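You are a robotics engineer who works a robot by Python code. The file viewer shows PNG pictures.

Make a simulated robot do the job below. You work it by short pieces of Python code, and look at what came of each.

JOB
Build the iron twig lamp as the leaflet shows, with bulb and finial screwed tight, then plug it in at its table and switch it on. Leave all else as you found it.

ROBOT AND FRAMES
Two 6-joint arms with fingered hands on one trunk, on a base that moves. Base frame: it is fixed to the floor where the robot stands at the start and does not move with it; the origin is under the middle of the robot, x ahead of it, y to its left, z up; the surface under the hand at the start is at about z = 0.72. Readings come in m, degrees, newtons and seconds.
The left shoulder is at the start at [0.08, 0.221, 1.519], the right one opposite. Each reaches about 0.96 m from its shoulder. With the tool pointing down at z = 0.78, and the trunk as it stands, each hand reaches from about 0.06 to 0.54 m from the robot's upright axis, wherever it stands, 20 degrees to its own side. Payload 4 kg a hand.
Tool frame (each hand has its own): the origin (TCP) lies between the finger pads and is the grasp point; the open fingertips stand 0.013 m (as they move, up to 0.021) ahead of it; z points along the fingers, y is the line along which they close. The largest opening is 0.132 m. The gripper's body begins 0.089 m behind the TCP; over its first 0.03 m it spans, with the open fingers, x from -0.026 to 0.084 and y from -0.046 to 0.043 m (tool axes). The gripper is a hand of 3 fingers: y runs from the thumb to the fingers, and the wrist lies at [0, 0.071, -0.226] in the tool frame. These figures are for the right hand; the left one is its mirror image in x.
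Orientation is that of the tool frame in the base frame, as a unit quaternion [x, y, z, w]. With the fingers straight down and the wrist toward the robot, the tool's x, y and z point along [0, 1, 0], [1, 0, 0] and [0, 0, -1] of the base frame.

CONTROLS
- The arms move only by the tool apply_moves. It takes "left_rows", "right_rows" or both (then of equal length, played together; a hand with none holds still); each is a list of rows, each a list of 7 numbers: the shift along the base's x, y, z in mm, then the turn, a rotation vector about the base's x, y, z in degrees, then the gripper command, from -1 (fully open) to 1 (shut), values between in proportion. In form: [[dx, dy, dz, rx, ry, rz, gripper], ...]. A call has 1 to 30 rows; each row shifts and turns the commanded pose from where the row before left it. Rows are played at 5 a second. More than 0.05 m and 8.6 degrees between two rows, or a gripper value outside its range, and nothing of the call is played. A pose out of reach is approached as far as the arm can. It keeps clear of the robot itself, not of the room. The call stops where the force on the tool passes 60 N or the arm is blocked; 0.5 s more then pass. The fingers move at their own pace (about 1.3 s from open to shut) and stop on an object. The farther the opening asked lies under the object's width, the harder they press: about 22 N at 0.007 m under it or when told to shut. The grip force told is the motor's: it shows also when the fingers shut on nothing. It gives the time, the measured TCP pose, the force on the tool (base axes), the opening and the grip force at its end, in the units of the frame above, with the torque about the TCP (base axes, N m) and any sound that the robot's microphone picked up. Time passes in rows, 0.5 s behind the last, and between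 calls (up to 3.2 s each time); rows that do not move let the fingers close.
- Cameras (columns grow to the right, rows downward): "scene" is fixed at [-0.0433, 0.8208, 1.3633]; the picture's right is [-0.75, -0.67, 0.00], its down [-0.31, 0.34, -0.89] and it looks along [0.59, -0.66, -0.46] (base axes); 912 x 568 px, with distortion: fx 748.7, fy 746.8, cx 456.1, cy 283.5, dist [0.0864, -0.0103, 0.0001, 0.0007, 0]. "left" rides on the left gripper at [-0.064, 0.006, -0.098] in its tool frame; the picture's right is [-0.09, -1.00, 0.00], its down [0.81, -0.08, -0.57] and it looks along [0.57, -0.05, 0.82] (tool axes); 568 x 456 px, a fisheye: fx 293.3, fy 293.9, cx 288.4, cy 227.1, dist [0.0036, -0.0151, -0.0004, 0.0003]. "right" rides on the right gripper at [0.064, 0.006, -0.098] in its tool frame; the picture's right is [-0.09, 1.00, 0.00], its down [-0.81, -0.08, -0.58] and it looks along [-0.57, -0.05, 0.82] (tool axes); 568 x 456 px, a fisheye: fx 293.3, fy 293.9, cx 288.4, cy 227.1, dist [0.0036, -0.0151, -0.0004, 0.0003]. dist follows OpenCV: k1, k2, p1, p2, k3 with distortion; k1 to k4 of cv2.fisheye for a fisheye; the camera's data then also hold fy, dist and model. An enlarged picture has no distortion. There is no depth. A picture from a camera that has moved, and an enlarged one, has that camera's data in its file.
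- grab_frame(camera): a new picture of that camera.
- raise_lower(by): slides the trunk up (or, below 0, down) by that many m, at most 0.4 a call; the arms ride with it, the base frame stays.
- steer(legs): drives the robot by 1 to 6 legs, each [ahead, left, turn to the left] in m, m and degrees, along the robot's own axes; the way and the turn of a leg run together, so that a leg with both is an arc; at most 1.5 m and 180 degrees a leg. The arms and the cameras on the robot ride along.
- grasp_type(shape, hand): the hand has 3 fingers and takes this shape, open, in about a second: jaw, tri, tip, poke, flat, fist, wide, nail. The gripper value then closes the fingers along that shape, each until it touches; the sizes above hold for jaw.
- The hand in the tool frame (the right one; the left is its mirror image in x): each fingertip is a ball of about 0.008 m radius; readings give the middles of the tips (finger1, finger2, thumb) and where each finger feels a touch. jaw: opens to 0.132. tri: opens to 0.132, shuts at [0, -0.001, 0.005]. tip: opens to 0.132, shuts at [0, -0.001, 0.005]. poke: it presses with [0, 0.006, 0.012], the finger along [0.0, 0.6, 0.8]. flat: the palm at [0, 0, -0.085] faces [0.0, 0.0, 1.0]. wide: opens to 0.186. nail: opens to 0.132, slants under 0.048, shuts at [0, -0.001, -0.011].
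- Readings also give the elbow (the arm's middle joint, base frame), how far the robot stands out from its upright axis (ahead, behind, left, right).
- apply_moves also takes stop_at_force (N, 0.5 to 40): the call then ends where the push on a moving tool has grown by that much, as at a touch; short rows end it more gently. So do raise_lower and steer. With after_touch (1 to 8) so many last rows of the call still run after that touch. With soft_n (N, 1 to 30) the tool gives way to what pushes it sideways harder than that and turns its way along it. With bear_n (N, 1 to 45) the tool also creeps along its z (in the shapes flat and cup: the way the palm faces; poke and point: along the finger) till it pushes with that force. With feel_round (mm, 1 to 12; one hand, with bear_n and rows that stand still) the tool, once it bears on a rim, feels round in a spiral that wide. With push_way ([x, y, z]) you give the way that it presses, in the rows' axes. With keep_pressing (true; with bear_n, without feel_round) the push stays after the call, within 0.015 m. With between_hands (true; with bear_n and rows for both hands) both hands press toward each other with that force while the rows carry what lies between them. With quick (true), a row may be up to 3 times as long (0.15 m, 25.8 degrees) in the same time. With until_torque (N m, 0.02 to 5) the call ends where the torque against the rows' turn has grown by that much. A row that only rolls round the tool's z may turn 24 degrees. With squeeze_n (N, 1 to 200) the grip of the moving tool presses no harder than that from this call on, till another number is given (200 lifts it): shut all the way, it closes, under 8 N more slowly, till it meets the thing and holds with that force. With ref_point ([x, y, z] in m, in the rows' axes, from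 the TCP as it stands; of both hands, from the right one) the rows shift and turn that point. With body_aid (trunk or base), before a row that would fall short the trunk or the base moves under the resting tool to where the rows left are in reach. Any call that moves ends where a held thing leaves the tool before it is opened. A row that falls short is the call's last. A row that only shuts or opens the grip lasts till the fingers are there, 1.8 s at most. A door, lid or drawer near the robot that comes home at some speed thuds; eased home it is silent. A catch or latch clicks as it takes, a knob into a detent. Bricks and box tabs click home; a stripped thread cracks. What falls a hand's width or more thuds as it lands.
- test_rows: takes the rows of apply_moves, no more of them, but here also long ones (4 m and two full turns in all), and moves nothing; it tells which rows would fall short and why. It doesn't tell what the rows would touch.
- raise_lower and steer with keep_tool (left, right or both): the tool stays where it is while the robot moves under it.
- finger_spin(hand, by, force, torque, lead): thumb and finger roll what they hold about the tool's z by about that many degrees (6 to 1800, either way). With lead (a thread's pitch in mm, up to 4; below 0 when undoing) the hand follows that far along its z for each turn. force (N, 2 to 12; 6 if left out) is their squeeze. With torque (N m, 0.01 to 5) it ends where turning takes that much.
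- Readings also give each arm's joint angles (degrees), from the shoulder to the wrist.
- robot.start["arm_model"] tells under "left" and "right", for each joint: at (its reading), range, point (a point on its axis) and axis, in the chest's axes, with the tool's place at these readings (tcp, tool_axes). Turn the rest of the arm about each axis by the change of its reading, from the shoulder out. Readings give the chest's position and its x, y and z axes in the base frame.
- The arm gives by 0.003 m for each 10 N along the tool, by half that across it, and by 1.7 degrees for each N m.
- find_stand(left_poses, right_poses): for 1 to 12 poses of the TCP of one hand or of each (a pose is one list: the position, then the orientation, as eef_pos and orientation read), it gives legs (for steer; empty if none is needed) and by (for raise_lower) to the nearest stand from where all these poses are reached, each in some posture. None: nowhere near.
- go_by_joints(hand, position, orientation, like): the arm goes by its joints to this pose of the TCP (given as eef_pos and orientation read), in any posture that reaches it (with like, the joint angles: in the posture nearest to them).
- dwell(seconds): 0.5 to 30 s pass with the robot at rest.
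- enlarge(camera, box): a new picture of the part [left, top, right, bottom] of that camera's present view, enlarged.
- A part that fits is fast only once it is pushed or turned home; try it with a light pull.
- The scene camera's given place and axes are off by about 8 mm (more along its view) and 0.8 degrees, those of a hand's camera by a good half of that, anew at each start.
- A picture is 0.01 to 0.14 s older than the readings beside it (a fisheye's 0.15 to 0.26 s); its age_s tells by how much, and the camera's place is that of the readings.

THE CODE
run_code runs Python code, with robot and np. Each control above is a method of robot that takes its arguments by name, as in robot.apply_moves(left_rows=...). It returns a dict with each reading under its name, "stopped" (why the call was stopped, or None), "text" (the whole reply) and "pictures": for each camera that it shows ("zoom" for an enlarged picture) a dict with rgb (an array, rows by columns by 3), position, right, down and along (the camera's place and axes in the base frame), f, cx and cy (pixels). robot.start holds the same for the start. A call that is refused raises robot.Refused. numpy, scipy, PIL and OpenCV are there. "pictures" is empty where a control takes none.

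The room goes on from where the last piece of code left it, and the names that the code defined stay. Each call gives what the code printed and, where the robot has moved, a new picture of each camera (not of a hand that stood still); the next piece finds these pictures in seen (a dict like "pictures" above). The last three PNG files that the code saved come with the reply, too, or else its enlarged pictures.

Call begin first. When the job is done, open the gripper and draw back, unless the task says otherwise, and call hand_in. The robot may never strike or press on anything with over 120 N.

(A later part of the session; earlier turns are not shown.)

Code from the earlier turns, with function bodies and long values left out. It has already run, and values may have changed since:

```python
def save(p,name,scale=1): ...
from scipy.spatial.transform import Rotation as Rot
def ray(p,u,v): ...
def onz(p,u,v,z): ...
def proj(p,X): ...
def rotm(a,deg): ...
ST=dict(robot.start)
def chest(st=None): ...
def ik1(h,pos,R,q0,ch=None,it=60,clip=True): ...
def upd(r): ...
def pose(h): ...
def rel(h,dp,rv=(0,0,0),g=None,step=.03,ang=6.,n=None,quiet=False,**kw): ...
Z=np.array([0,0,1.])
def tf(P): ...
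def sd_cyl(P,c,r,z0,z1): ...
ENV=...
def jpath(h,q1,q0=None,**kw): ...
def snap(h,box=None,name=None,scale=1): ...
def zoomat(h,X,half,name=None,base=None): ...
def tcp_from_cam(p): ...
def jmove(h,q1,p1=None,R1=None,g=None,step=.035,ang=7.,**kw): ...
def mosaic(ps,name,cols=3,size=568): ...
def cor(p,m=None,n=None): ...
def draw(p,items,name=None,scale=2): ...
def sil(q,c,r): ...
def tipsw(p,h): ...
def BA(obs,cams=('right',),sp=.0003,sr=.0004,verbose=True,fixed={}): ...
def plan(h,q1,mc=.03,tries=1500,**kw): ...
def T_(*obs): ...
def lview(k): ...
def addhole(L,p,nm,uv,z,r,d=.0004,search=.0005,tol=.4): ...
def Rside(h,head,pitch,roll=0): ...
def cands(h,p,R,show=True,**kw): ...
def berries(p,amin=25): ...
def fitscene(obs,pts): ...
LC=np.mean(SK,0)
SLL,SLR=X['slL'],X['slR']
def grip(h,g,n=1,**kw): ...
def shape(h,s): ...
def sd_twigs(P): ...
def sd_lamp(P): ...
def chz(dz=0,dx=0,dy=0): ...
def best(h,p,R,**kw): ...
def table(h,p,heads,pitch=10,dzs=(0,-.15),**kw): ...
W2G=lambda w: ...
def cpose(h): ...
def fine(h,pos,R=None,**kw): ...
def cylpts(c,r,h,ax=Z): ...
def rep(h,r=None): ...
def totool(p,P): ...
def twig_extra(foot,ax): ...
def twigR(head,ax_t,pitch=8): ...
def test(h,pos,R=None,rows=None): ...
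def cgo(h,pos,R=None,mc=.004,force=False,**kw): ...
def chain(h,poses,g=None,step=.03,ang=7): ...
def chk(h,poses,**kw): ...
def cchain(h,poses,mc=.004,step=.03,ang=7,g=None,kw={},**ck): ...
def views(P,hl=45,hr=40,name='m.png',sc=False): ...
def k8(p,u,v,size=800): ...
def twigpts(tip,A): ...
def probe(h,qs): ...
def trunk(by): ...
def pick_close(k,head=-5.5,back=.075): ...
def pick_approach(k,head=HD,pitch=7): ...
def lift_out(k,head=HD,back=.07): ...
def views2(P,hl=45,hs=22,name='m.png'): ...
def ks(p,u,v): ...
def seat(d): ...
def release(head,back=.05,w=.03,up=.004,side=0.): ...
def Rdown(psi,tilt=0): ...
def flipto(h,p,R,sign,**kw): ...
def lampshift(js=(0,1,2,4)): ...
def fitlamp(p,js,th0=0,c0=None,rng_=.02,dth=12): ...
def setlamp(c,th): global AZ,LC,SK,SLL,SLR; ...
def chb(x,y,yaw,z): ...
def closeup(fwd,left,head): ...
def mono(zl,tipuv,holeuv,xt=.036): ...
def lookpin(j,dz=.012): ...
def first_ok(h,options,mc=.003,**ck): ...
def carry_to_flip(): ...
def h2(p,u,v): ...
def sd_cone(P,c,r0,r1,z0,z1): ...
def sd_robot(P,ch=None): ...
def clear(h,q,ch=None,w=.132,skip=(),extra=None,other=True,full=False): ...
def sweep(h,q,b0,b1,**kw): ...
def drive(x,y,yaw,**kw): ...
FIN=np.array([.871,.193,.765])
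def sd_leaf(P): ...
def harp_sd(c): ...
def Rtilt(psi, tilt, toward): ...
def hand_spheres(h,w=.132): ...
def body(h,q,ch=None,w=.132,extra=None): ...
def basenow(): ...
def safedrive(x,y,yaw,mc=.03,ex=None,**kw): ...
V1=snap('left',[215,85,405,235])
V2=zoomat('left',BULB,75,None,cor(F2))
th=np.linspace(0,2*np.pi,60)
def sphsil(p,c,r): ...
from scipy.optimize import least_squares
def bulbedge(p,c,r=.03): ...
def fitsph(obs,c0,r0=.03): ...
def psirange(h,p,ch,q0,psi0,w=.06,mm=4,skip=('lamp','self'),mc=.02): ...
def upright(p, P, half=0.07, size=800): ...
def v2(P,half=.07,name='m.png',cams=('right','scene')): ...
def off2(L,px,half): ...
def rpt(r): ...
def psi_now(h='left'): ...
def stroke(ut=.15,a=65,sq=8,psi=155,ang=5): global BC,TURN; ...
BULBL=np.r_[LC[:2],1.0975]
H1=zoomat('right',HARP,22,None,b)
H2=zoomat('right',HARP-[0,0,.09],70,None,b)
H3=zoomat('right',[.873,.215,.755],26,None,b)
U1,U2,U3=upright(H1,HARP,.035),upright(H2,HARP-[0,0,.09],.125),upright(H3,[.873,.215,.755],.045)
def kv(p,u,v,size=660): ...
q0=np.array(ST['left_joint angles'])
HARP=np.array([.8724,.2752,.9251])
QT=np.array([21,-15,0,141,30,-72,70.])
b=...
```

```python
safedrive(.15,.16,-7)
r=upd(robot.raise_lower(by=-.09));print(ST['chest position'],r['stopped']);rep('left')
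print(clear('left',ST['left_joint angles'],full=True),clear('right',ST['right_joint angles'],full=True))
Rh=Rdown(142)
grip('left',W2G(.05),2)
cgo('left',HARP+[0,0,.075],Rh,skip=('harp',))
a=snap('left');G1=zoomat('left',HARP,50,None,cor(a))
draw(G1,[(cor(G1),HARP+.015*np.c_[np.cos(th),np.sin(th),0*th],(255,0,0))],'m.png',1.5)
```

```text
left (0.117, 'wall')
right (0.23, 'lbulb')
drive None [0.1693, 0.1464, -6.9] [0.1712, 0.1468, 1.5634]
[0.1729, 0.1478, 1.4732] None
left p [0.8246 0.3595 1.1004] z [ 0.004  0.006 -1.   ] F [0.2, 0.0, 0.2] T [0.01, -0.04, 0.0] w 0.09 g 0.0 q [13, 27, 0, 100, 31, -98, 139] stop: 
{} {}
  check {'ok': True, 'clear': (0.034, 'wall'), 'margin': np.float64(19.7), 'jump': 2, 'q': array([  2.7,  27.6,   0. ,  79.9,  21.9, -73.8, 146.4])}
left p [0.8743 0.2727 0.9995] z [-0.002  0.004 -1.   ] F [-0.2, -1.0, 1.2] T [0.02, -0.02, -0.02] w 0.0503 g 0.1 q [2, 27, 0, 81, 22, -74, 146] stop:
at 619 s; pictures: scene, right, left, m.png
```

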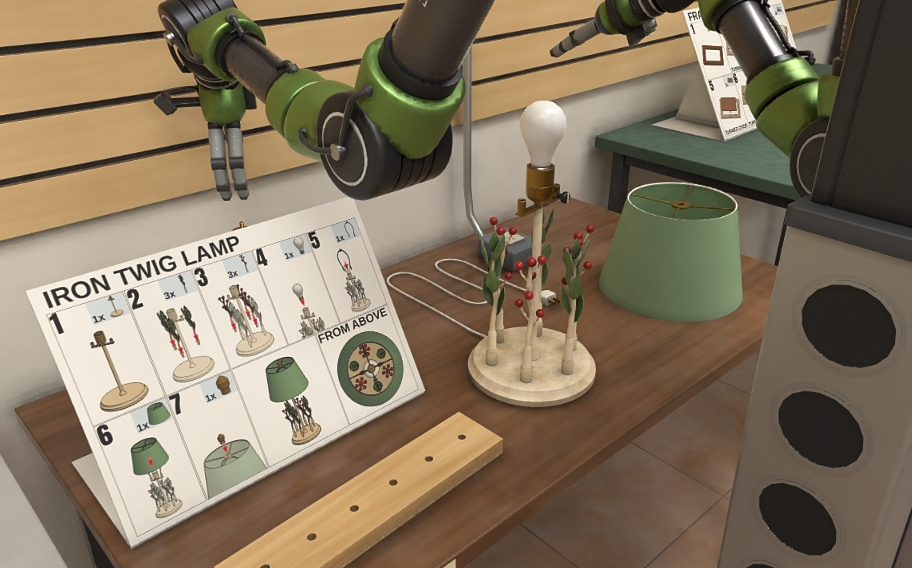

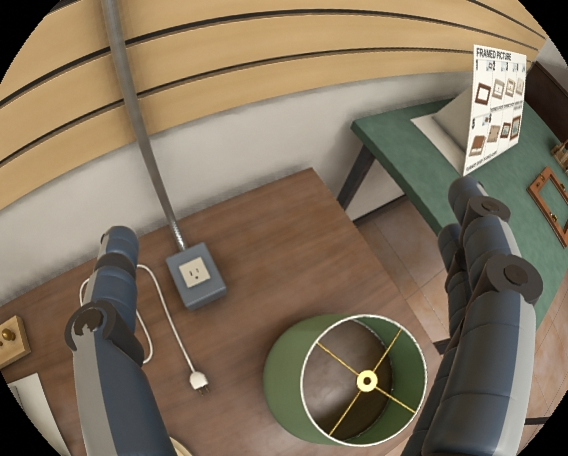

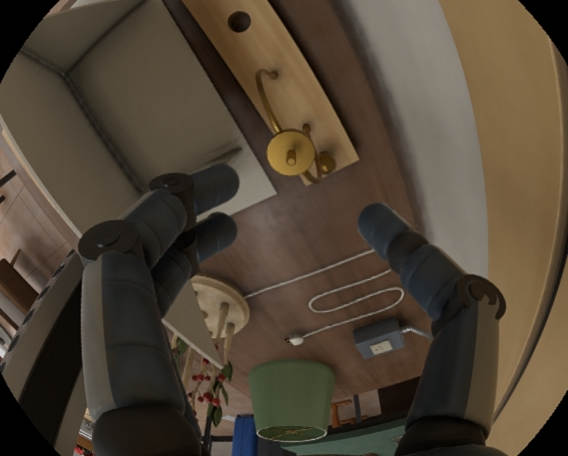

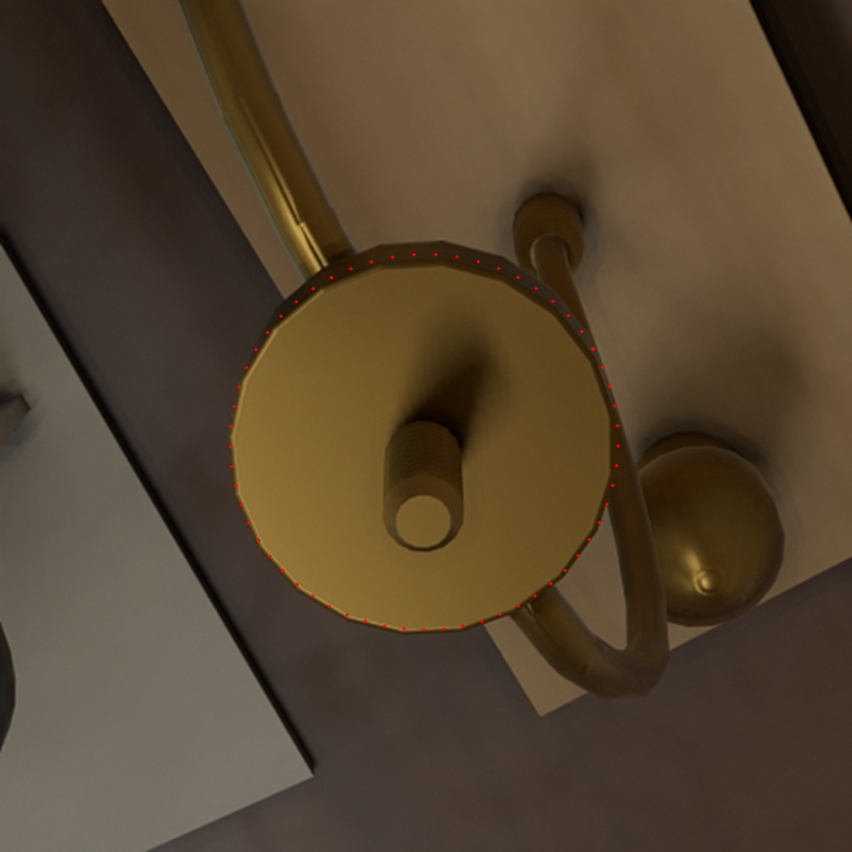

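```python
tp=HARP+[0,0,.0025]-Rh[:,1]*.0017
cgo('left',tp+[0,0,.02],Rh,skip=('harp',))
fine('left',tp,Rh,step=.008,stop_at_force=3)
fine('left',tp,Rh,step=.008)
a=snap('left');G2=zoomat('left',HARP,90,None,cor(a))
draw(G2,[(cor(G2),HARP+.015*np.c_[np.cos(th),np.sin(th),0*th],(255,0,0))],'m.png',1.5)
print(cpose('left')[0],tp)
```

```text
check {'ok': True, 'clear': (0.032, 'wall'), 'margin': np.float64(26.1), 'jump': 2, 'q': array([  2.6,  26.8,   0. ,  72.1,  23.1, -65.9, 143. ])}
left p [0.8738 0.2745 0.9463] z [ 0.006 -0.004 -1.   ] F [0.5, -0.2, 0.2] T [-0.02, 0.01, -0.01] w 0.0503 g 0.1 q [3, 26, 0, 74, 23, -66, 143] stop: 
left p [0.8728 0.2742 0.9275] z [ 0.     0.004 -1.   ] F [-0.2, 1.0, 0.2] T [0.0, -0.01, -0.04] w 0.0503 g 0.1 q [3, 26, 0, 71, 23, -64, 142] stop: 
left p [0.8733 0.2744 0.9268] z [ 0.002  0.001 -1.   ] F [0.6, -0.3, 0.0] T [-0.02, 0.0, 0.02] w 0.0503 g 0.1 q [3, 26, 0, 71, 24, -64, 142] stop: 
[0.8741 0.2744 0.9282] [0.8737 0.2742 0.9276]
at 622 s; pictures: scene, left, m.png
```

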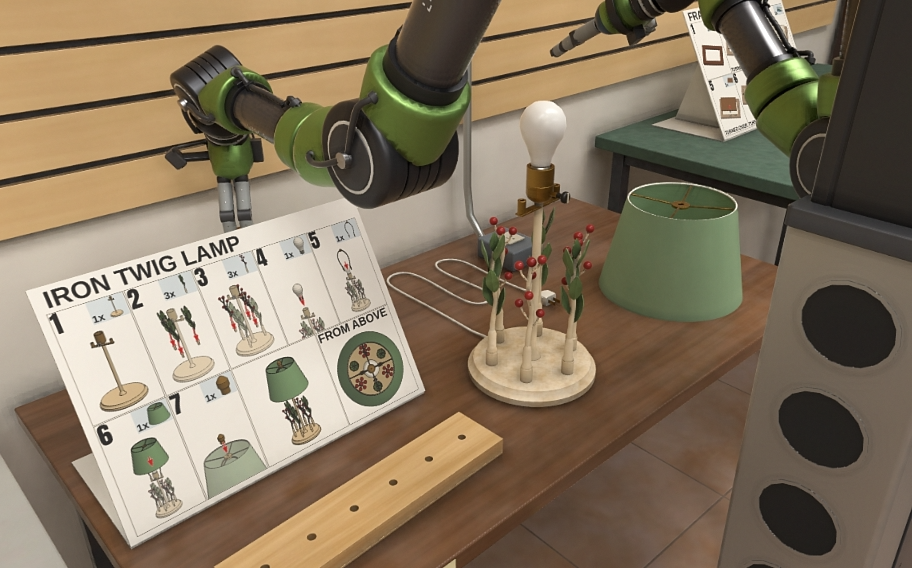

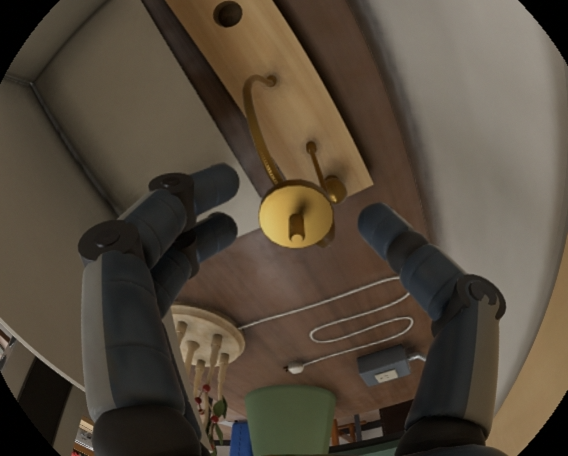

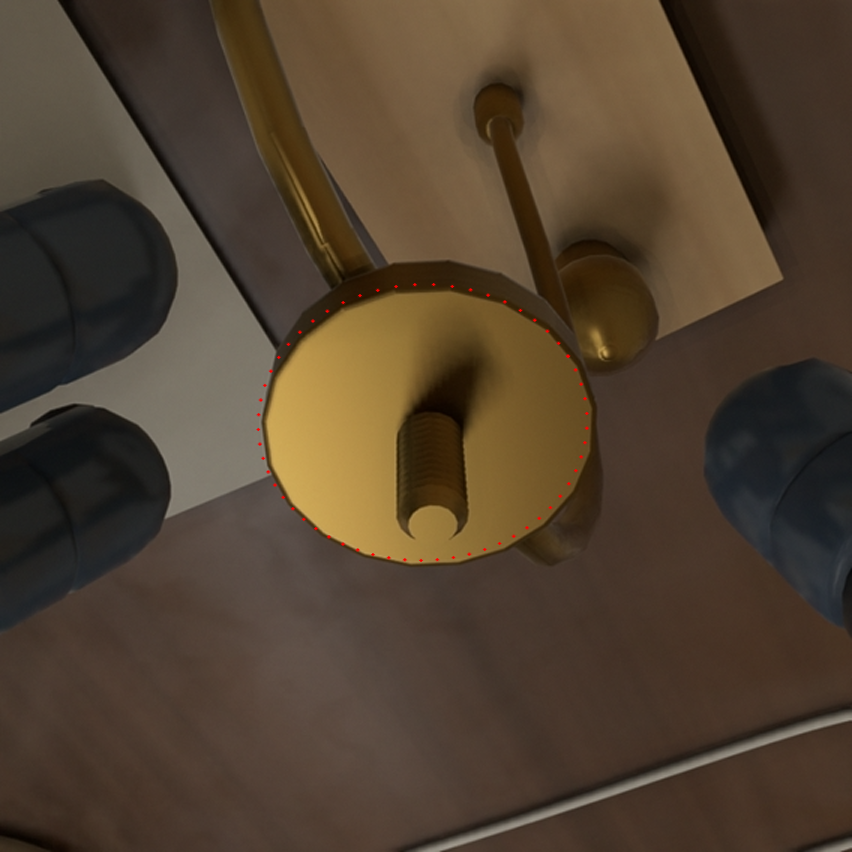

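```python
grip('left',1,1,squeeze_n=14);rep('left');print(ST['left_fingertips'])
a=snap('left');G3=zoomat('left',HARP,90,None,cor(a))
draw(G3,[(cor(G3),HARP+.015*np.c_[np.cos(th),np.sin(th),0*th],(255,0,0))],'m.png',1.5)
```

```text
left p [0.8735 0.2745 0.9272] z [ 0.003 -0.001 -1.   ] F [0.2, 0.1, 0.0] T [0.02, 0.03, 0.04] w 0.0229 g 9.5 q [3, 26, 0, 71, 24, -64, 142] stop: 
    > left_touch: [[-0.0083, 0.0146, 0.0038], [0.0068, 0.0128, 0.0045], [-0.0009, -0.015, 0.0041]]
[[-0.0119, 0.0197, 0.0063], [0.0122, 0.0178, 0.0053], [0.0003, -0.0235, 0.0049]]
at 623 s; pictures: scene, left, m.png
```

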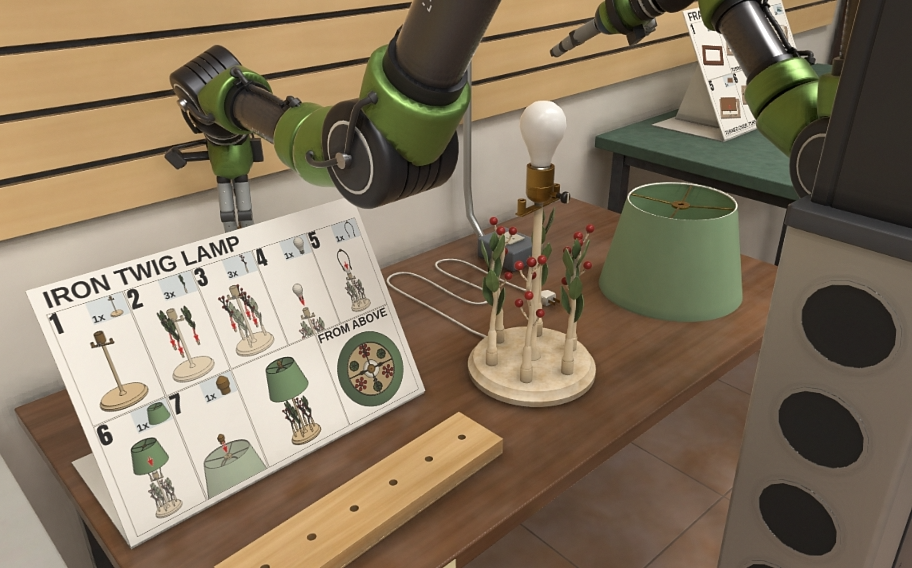

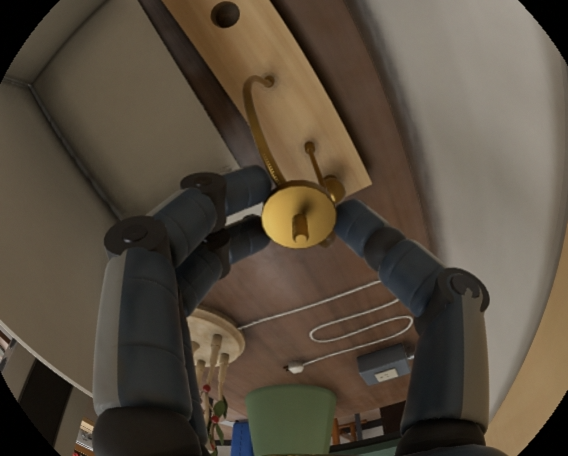

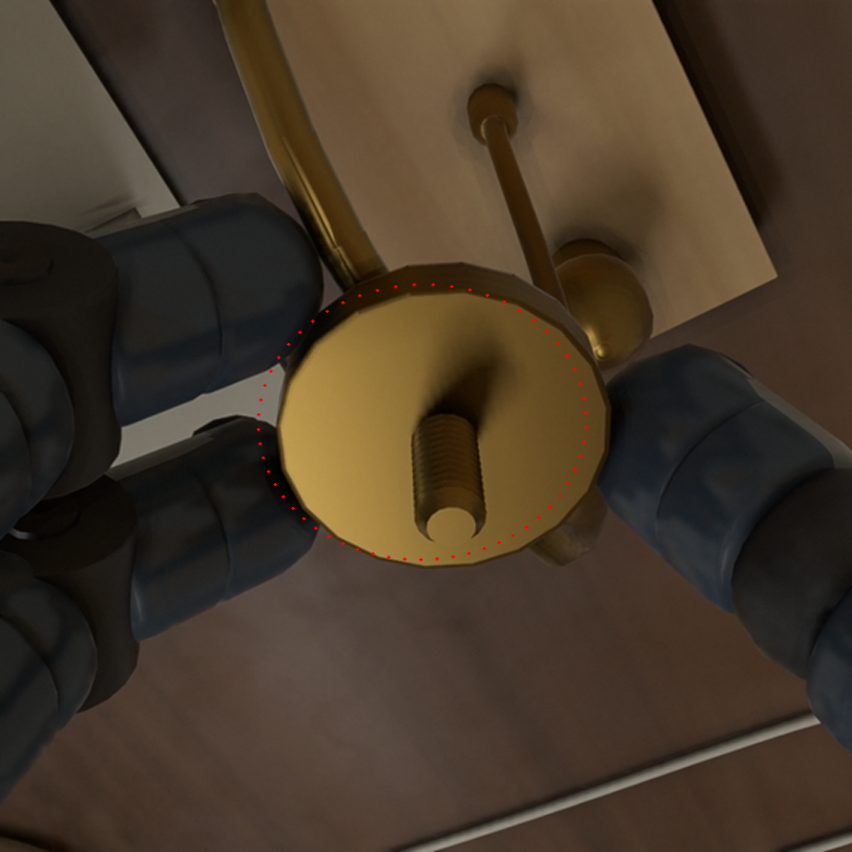

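```python
grip('left',1,2,squeeze_n=15)
rel('left',Rh[:,1]*.002,step=.002)
rel('left',[0,0,.01],step=.002,stop_at_force=4)
a=snap('left');G4=zoomat('left',HARP-[0,0,.06],130,None,cor(a));save(G4,'m.png',1.5)
```

```text
left p [0.8716 0.2752 0.9254] z [ 0.006 -0.004 -1.   ] F [0.1, -0.4, 0.2] T [0.01, -0.04, -0.01] w 0.0221 g 14.9 q [3, 25, 0, 71, 24, -64, 141] stop: 
    > left_touch: [[-0.0103, 0.0152, 0.0029], [0.0086, 0.0135, 0.0031], [-0.0012, -0.0131, 0.0029]]
left p [0.8714 0.276  0.9365] z [ 0.005 -0.002 -1.   ] F [0.3, -0.8, -0.3] T [0.01, -0.04, -0.03] w 0.0221 g 14.9 q [3, 25, 0, 73, 24, -65, 142] stop: 
    > left_touch: [[-0.0102, 0.0153, 0.0027], [0.0087, 0.0131, 0.0031], [-0.0007, -0.0131, 0.0031]]
at 626 s; pictures: scene, left, m.png
```

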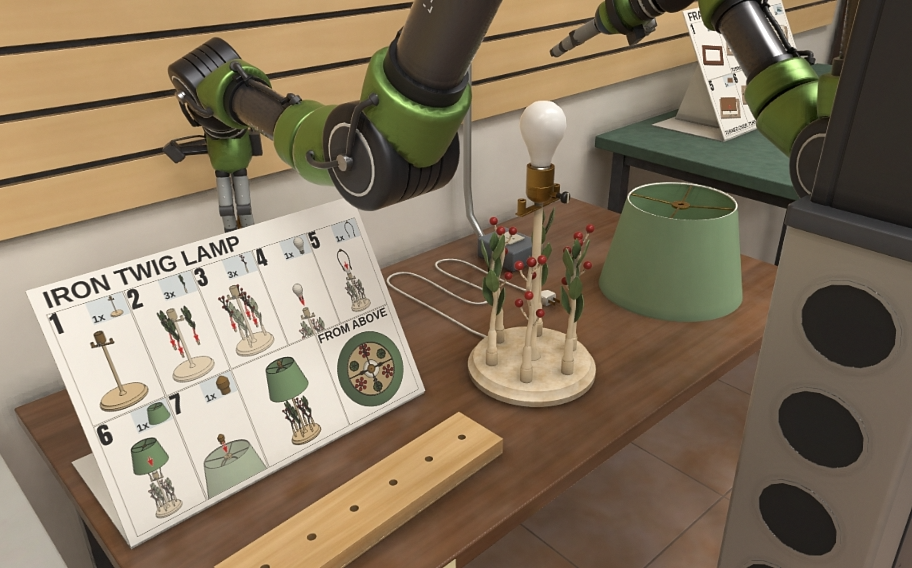

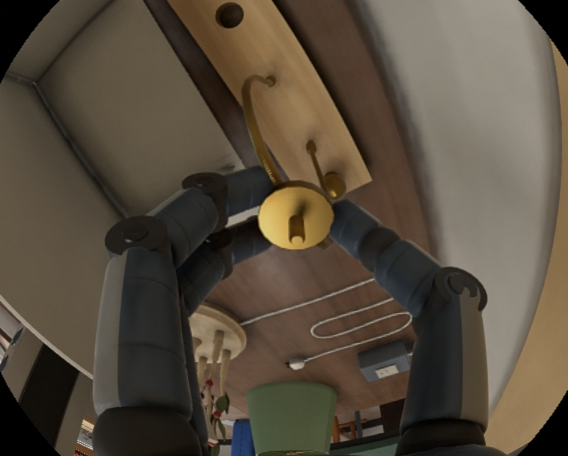

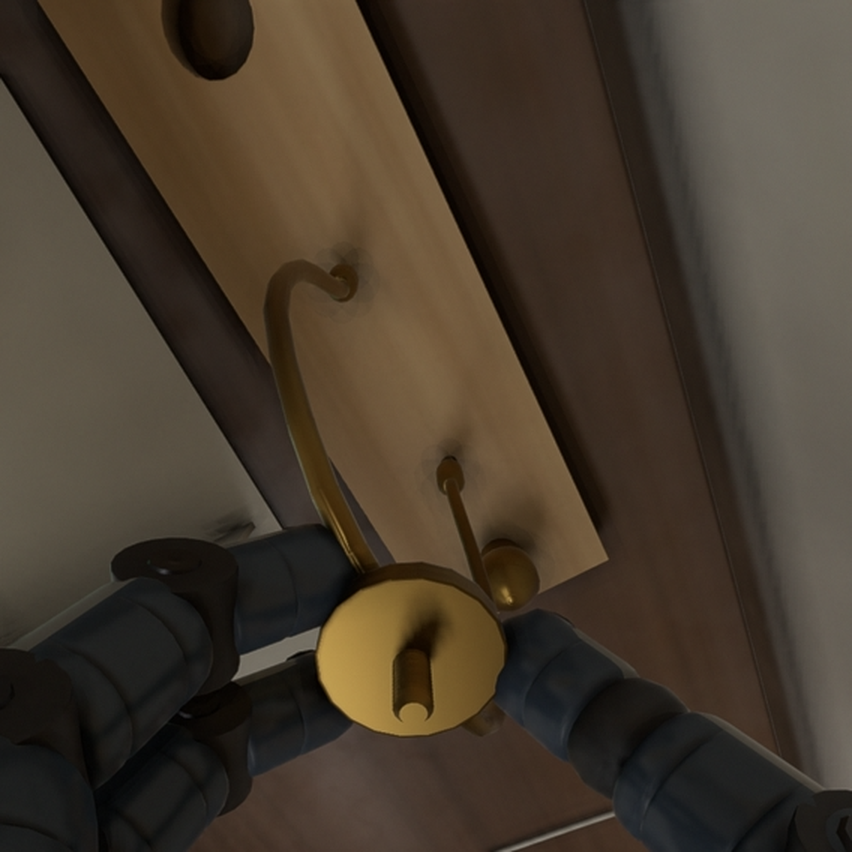

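```python
rel('left',[0,0,.02],step=.004,stop_at_force=4)
rel('left',[0,0,.05],step=.012)
a=snap('left');G5=zoomat('left',pose('left')[0]-[0,0,.07],130,None,cor(a));save(G5,'m.png',1.5)
```

```text
left p [0.8716 0.274  0.9563] z [ 0.003 -0.001 -1.   ] F [-0.8, 0.4, -1.5] T [-0.05, 0.01, -0.01] w 0.009 g 15.0 q [3, 26, 0, 76, 23, -68, 144] stop: 
    > left_touch: [[-0.0098, 0.0214, -0.0203], [0.0074, 0.002, 0.0047], [0.0005, -0.0022, -0.0016]]
left p [0.8697 0.2751 1.0065] z [ 0.004 -0.005 -1.   ] F [0.2, 0.4, -1.2] T [-0.02, 0.0, -0.01] w 0.0087 g 14.9 q [3, 27, 0, 82, 22, -75, 147] stop: 
    > left_touch: [[-0.0096, 0.0212, -0.0201], [0.0082, 0.0023, 0.004], [0.0011, -0.0021, -0.0009]]
at 630 s; pictures: scene, left, m.png
```

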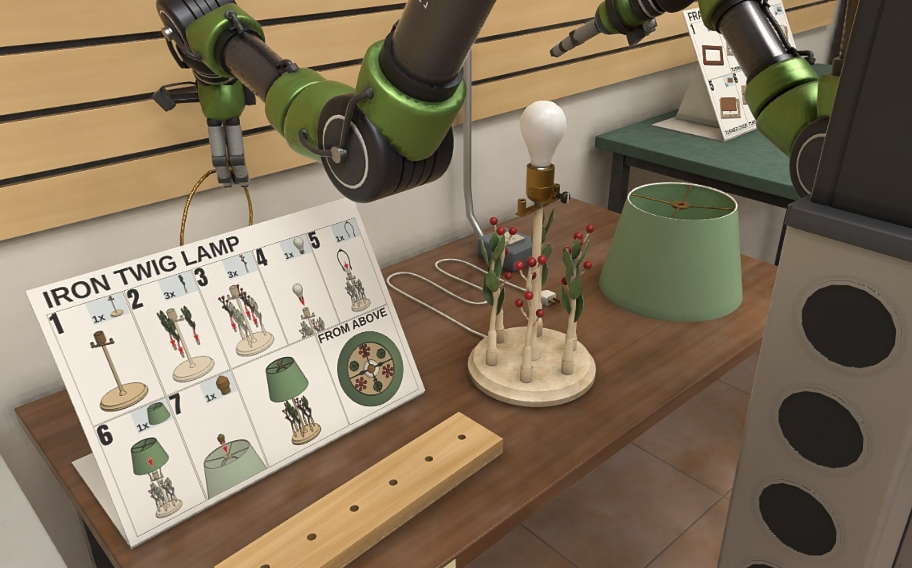

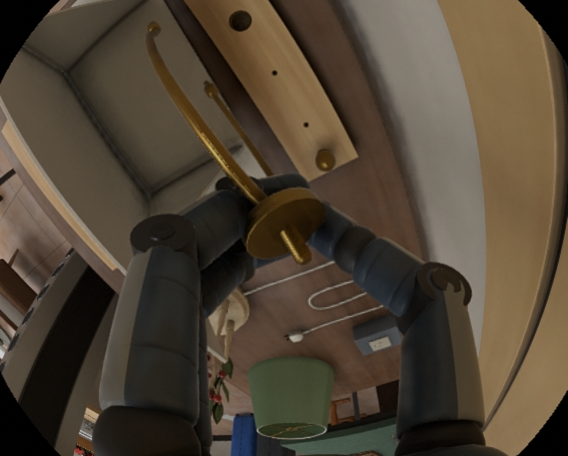

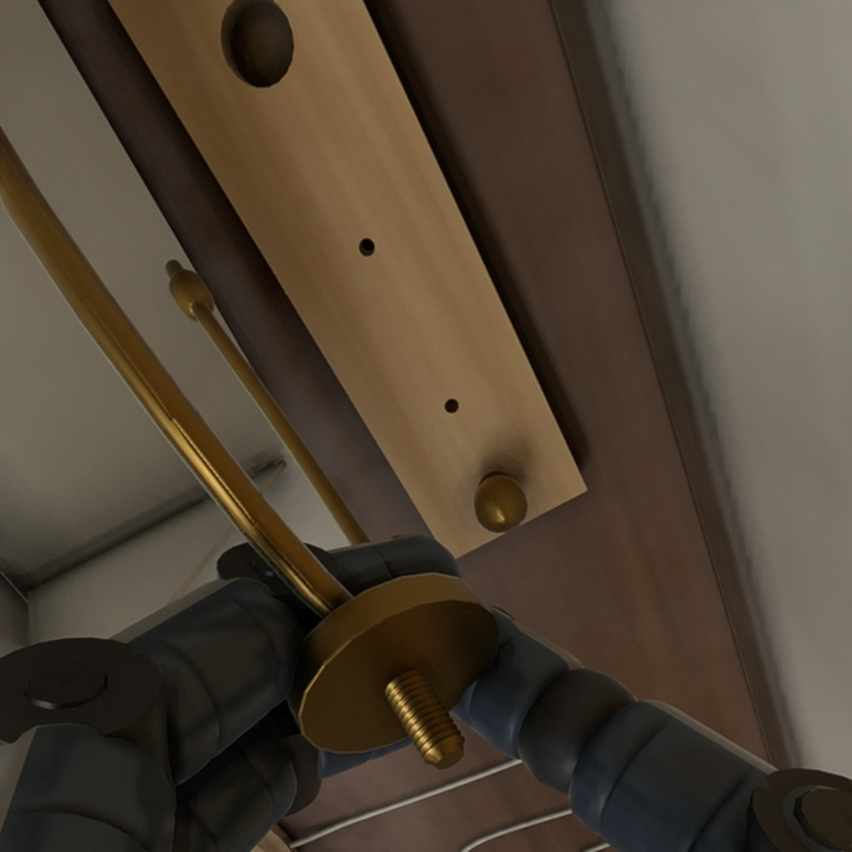

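```python
print(ST['left_fingertips'])
a=snap('left',name='a.png',scale=2)
K1=snap('left',[120,0,260,140]);K2=snap('left',[225,165,345,285]);K3=snap('scene',[160,140,280,260])
mosaic([K1,K2,K3],'m.png',3,660)
```

```text
[[-0.012, 0.0045, 0.0018], [0.012, 0.006, 0.003], [0.0003, -0.007, 0.0013]]
at 630 s; pictures: a.png, m.png
```

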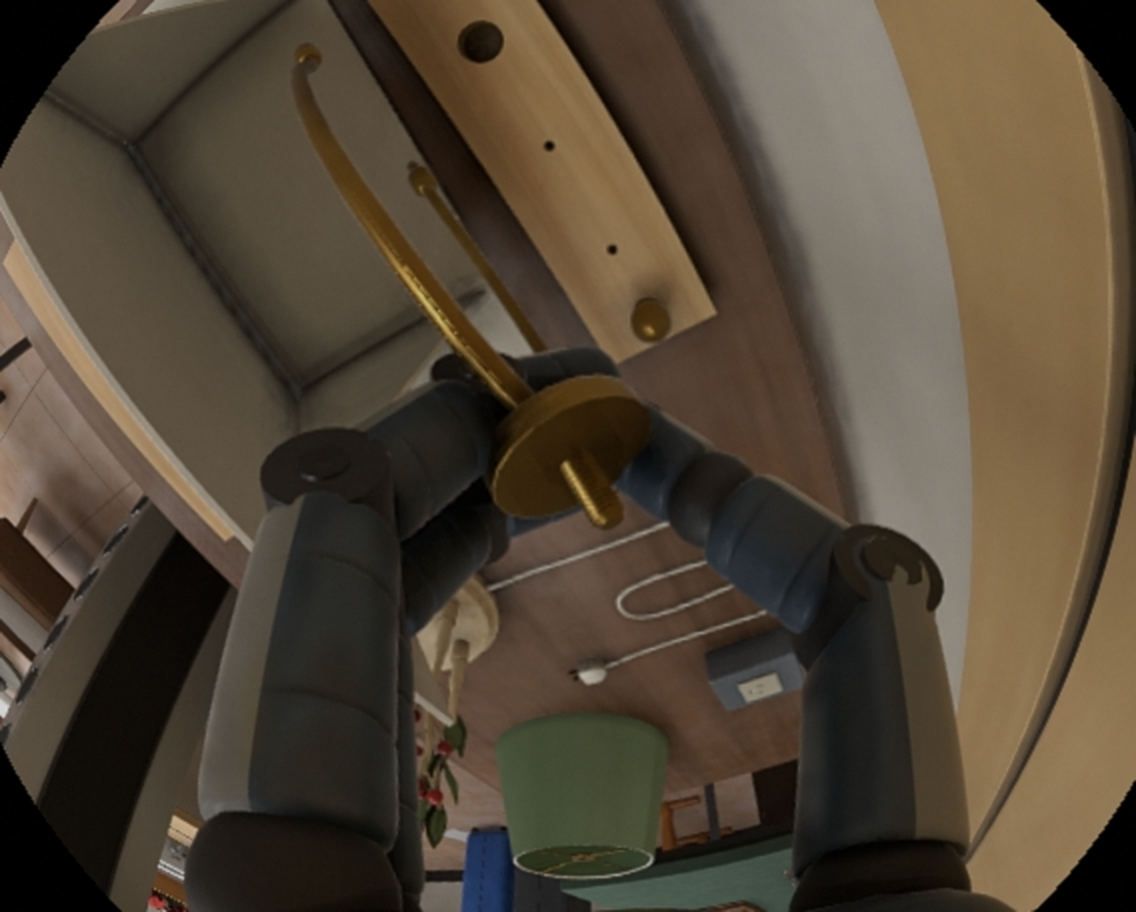

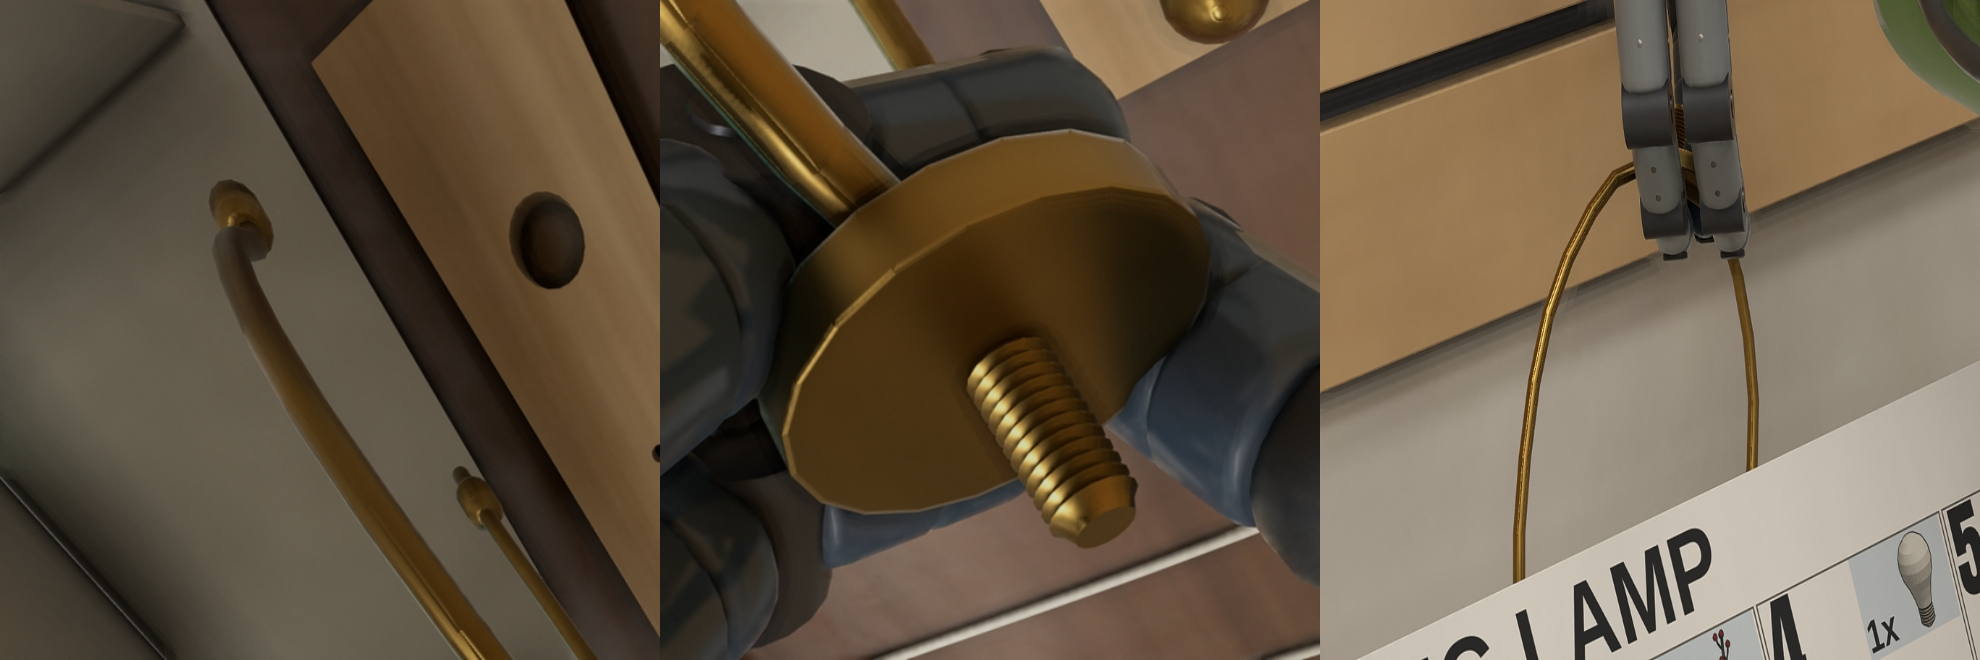

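```python
f1=np.array([.8702,.2371,.7568]);f2=np.array([.8727,.3121,.7566])
ey=(f2-f1)/np.linalg.norm(f2-f1);ez=HARP-(f1+f2)/2;ez-=ey*(ez@ey);ez/=np.linalg.norm(ez);ex=np.cross(ey,ez)
def onplane(q,u,v,p0,n):
    o_,d=ray(q,u,v);return o_+d*((p0-o_)@n)/(d@n)
for pts in([(340,123),(360,131),(382,155),(408,210),(424,270),(429,340),(425,430),(404,520),(399,550),(399,586)],[(286,119),(275,131),(255,168),(242,215),(238,290),(244,380),(262,465),(264,490),(265,520)]):
    print([tuple(((onplane(U2,*kv(U2,u,v)[1:],HARP,ex)-HARP)@np.c_[ey,ez]).round(4)) for u,v in pts])
```

```text
[(np.float64(-0.0055), np.float64(-0.0069)), (np.float64(-0.0156), np.float64(-0.0079)), (np.float64(-0.0266), np.float64(-0.0144)), (np.float64(-0.0396), np.float64(-0.0317)), (np.float64(-0.0478), np.float64(-0.052)), (np.float64(-0.0509), np.float64(-0.0776)), (np.float64(-0.05), np.float64(-0.1131)), (np.float64(-0.0404), np.float64(-0.1532)), (np.float64(-0.0381), np.float64(-0.1667)), (np.float64(-0.0384), np.float64(-0.1819))]
[(np.float64(0.0227), np.float64(-0.0109)), (np.float64(0.0288), np.float64(-0.0167)), (np.float64(0.0401), np.float64(-0.0334)), (np.float64(0.0479), np.float64(-0.054)), (np.float64(0.0509), np.float64(-0.0856)), (np.float64(0.0482), np.float64(-0.1232)), (np.float64(0.0382), np.float64(-0.1572)), (np.float64(0.0371), np.float64(-0.168)), (np.float64(0.0367), np.float64(-0.1814))]
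at 630 s; pictures: none, as the robot has not moved
```

```python
PR=np.array([(0,-.0065),(.0156,-.008),(.0266,-.0144),(.0398,-.0325),(.0478,-.053),(.0509,-.08),(.0495,-.116),(.0395,-.154),(.038,-.167),(.038,-.195)])
def densify(A,n=8):return np.vstack([a+(b-a)*np.linspace(0,1,n,endpoint=False)[:,None] for a,b in zip(A,A[1:])]+[A[-1:]])
WP=densify(PR);WIRE=np.vstack([np.c_[0*WP[:,0],-WP[:,0],WP[:,1]][::-1],np.c_[0*WP[:,0],WP[:,0],WP[:,1]]])
RIM=np.c_[.015*np.cos(th),.015*np.sin(th),0*th]
def segd(P,uv):
    a,b=P[:-1],P[1:];ab=b-a;t=np.clip(((uv-a)*ab).sum(1)/((ab*ab).sum(1)+1e-12),0,1);d=uv-(a+t[:,None]*ab);k=np.argmin((d*d).sum(1))
    return np.sign(ab[k,0]*d[k,1]-ab[k,1]*d[k,0])*np.linalg.norm(d[k])
def fitharp(pts,curves,p0,R0,prior=None):
    def res(x):
        R=Rot.from_rotvec(x[3:6]).as_matrix()@R0;p=p0+x[:3];o=[]
        for (q,u,v),m,w in pts:
            q=cor(q);X=R@m+p;o+=list((proj(q,X)[0]-[u,v])*np.linalg.norm(X-q['position'])/q['f']*1000*w)
        for (q,u,v),M,w in curves:
            q=cor(q);X=M@R.T+p;o.append(segd(proj(q,X),np.array([u,v]))*np.linalg.norm(X.mean(0)-q['position'])/q['f']*1000*w)
        return np.array(o)
    s=least_squares(res,np.zeros(6),x_scale=[.001]*3+[.01]*3,loss='soft_l1');x=s.x
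    return p0+x[:3],Rot.from_rotvec(x[3:6]).as_matrix()@R0,res(x).round(1)
A=np.array
pts=[(kv(K2,443,522),A([0,0,.0145]),1),(kv(K2,350,372),A([0,0,0.]),.5),(kv(K1,237,218),A([0,.038,-.168]),1),(kv(K1,484,512),A([0,-.038,-.168]),1)]
cur=[(kv(K2,*uv),RIM,1) for uv in[(125,435),(137,387),(175,325),(235,272),(310,225),(385,196),(455,188),(510,203),(545,235),(205,512),(160,503),(130,475)]]
cur+=[(kv(K3,*uv),WIRE,.3) for uv in[(298,176),(262,228),(230,310),(208,420),(198,560),(415,270),(428,340),(433,440)]]
cur+=[(kv(K1,*uv),WIRE,1) for uv in[(258,320),(350,480),(450,630),(530,580)]]
tp_,Rt=pose('left')
hp,hR,e=fitharp(pts,cur,tp_+[0,0,.02],rotm([0,1,0],20))
print(hp,hR.round(3),e)
print('tool frame: p',totool(K1,hp),'R',(tcp_from_cam(K1)[1].T@hR).round(3),'tilt',np.degrees(np.arccos(hR[2,2])))
print('feet',(hR@A([[0,.038,-.195],[0,-.038,-.195]]).T).T+hp)
mosaic([draw(k,[(cor(k),WIRE@hR.T+hp,(255,0,0)),(cor(k),RIM@hR.T+hp,(0,255,0))]) for k in(K1,K2,K3)],'m.png',3,660)
```

```text
[0.8706 0.2842 1.0237] [[ 0.974  0.066  0.217]
 [ 0.053  0.865 -0.499]
 [-0.221  0.497  0.839]] [ 0.7  1.7 -0.3 -0.2  0.   0.1 -0.2 -0.4 -0.6 -0.4 -0.1 -0.1 -0.   0.  -0.  -0.2  0.  -0.3 -0.2 -0.4 10.  10.3 10.   9.5  8.6 -1.9 -5.7 -8.5  0.8 -0.4 -2.
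  0.3]
tool frame: p [-0.0065  0.006  -0.0161] R [[-0.646 -0.719  0.257]
 [-0.73   0.483 -0.484]
 [ 0.224 -0.5   -0.837]] tilt 32.958005856250765
feet [[0.8307 0.4143 0.879 ]
 [0.8257 0.3486 0.8412]]
at 630 s; pictures: m.png
```

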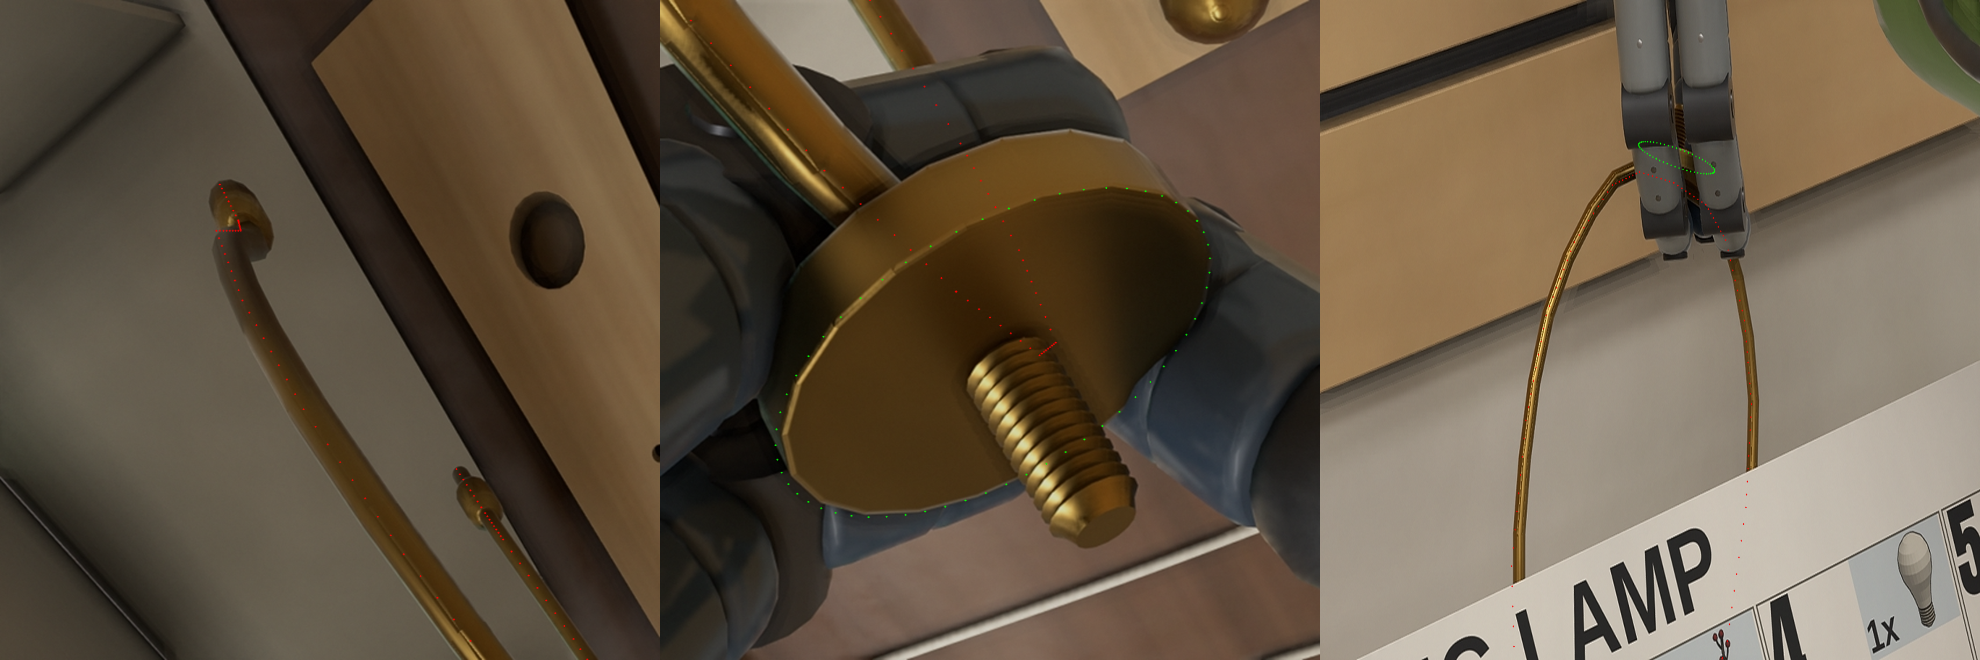

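```python
cur=[c for c in cur if c[0][0] is not K3]
hp,hR,e=fitharp(pts,cur,hp,hR);print(e)
t_,R_=tcp_from_cam(K1);HP=(hp-t_)@R_;HR=R_.T@hR;print(HP,HR.round(3))
def handfor(hp,hR):
    R=hR@HR.T;return hp-R@HP,R
def harpnow():
    t,R=pose('left');return t+R@HP,R@HR
def XHf():
    W=WIRE[::4]@HR.T+HP;return np.c_[W,np.full(len(W),.004)]
XH=XHf();del ENV['harp']
print(SLL,SLR)
eyL=(SLL-SLR)/np.linalg.norm(SLL-SLR);RHL=np.c_[np.cross(eyL,Z),eyL,Z]
q0=np.array(ST['left_joint angles'])
for b,z in[((-.03,-.11,0),1.5626),((-.03,-.11,0),1.5),((0,0,0),1.5626),((-.05,-.05,0),1.53)]:
    for dp in([0,0,0],[.07,0,.02],[0,0,.02]):
        p,R=handfor(np.r_[LC[:2],1.19]+dp,RHL);q,ok=ik1('left',p,R,q0,chb(*b,z));print(b,z,dp,ok,q.round(),clear('left',q,ch=chb(*b,z),w=.02,other=False,extra=XH,skip=('lamp',)))
for z,dz in[(1.02,0),(1.11,.09),(1.22,.09)]:
    p,R=handfor(np.r_[.86,.28,z],RHL);q,ok=ik1('left',p,R,q0,chz(dz));print(z,ok,q.round(),clear('left',q,ch=chz(dz),w=.02,other=False,extra=XH))
```

```text
[ 0.5  1.5 -0.3 -0.2  0.1  0.5 -0.3 -0.6 -0.5 -0.3 -0.  -0.1  0.   0.1  0.1 -0.   0.3 -0.  -0.  -0.2  0.8 -0.3 -1.9  0.3]
[-0.0058  0.006  -0.0149] [[-0.647 -0.716  0.261]
 [-0.73   0.482 -0.485]
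 [ 0.222 -0.504 -0.834]]
[0.514  0.0776 1.0077] [0.5137 0.0014 1.0077]
(-0.03, -0.11, 0) 1.5626 [0, 0, 0] True [ 10.   4.   0. 117.  56. -74. 148.] (0.016, 'lbulb')
(-0.03, -0.11, 0) 1.5626 [0.07, 0, 0.02] True [  8.  15.   0. 106.  55. -73. 149.] (0.052, 'lbulb')
(-0.03, -0.11, 0) 1.5626 [0, 0, 0.02] True [ 10.   5.   0. 119.  55. -76. 151.] (0.015, 'lbulb')
(-0.03, -0.11, 0) 1.5 [0, 0, 0] True [ 10.   9.   0. 123.  54. -81. 157.] (0.016, 'lbulb')
(-0.03, -0.11, 0) 1.5 [0.07, 0, 0.02] True [  8.  20.   0. 111.  53. -79. 156.] (0.052, 'lbulb')
(-0.03, -0.11, 0) 1.5 [0, 0, 0.02] True [ 10.  11.   0. 124.  53. -83. 159.] (0.015, 'lbulb')
(0, 0, 0) 1.5626 [0, 0, 0] True [ -8.  -1.   0. 122.  42. -64. 159.] (0.016, 'lbulb')
(0, 0, 0) 1.5626 [0.07, 0, 0.02] True [ -7.  11.   0. 112.  43. -65. 159.] (0.052, 'lbulb')
(0, 0, 0) 1.5626 [0, 0, 0.02] True [ -8.   1.   0. 124.  41. -66. 161.] (0.015, 'lbulb')
(-0.05, -0.05, 0) 1.53 [0, 0, 0] True [  0.   8.   0. 117.  48. -71. 157.] (0.016, 'lbulb')
(-0.05, -0.05, 0) 1.53 [0.07, 0, 0.02] True [  0.  19.   0. 106.  48. -71. 156.] (0.052, 'lbulb')
(-0.05, -0.05, 0) 1.53 [0, 0, 0.02] True [  0.  10.   0. 119.  47. -74. 159.] (0.015, 'lbulb')
1.02 True [ 13.  18.   0.  85.  60. -62. 132.] (0.052, 'leaflet')
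1.11 True [ 13.  18.   0.  85.  60. -62. 132.] (0.06, 'wall')
1.22 True [ 13.  22.   0.  97.  54. -71. 148.] (0.06, 'wall')
at 630 s; pictures: none, as the robot has not moved
```

```python
r=upd(robot.raise_lower(by=.09));print(ST['chest position'],r['stopped']);rep('left')
p,R=handfor(np.r_[.85,.28,1.14],RHL)
cgo('left',p,R,extra=XH,step=.012,ang=3)
p,R=handfor(np.r_[.83,.28,1.235],RHL)
cgo('left',p,R,extra=XH,step=.015,ang=3)
hp,hR=harpnow()
L=v2(hp-[0,0,.09],.125,None,cams=('scene',));a=snap('left')
mosaic([draw(L[0],[(L[0],WIRE@hR.T+hp,(255,0,0))],None,1),draw(a,[(cor(a),WIRE@hR.T+hp,(255,0,0))],None,2)],'m.png',2,800)
```

```text
[0.1718, 0.1485, 1.5632] None
left p [0.8706 0.2748 1.0957] z [ 0.004 -0.003 -1.   ] F [0.7, -0.2, -0.7] T [-0.04, -0.02, 0.0] w 0.0081 g 14.8 q [3, 27, 0, 82, 22, -75, 147] stop: 
    > left_touch: [[-0.0103, 0.0206, -0.0204], [0.0078, 0.0021, 0.0042], [0.0006, -0.0012, -0.0007]]
  check {'ok': True, 'clear': (0.042, 'wall'), 'margin': np.float64(25.8), 'jump': 3, 'q': array([ 13.4,  17.1,   0. ,  90.7,  57.8, -64.9, 137.6])}
left p [0.8531 0.2661 1.1337] z [ 0.215 -0.505 -0.836] F [0.9, -0.6, -1.2] T [0.01, 0.0, 0.04] w 0.0077 g 14.5 q [14, 17, 0, 92, 58, -66, 138] stop: 
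    > left_touch: [[-0.0105, 0.0201, -0.0223], [0.0083, 0.0029, 0.0049], [0.0004, -0.0014, -0.0009]]
  check {'ok': True, 'clear': (0.073, 'wall'), 'margin': np.float64(20.6), 'jump': 1, 'q': array([ 13.6,  19.1,   0. , 104.7,  53. , -74.1, 151.4])}
left p [0.8341 0.2657 1.225 ] z [ 0.216 -0.506 -0.835] F [-0.8, -0.2, -0.2] T [-0.01, -0.01, 0.02] w 0.0077 g 14.7 q [14, 19, 0, 106, 53, -74, 152] stop: 
    > left_touch: [[-0.0099, 0.0208, -0.0222], [0.007, 0.0031, 0.0041], [0.0011, -0.0012, -0.0015]]
at 636 s; pictures: scene, right, left, m.png
```

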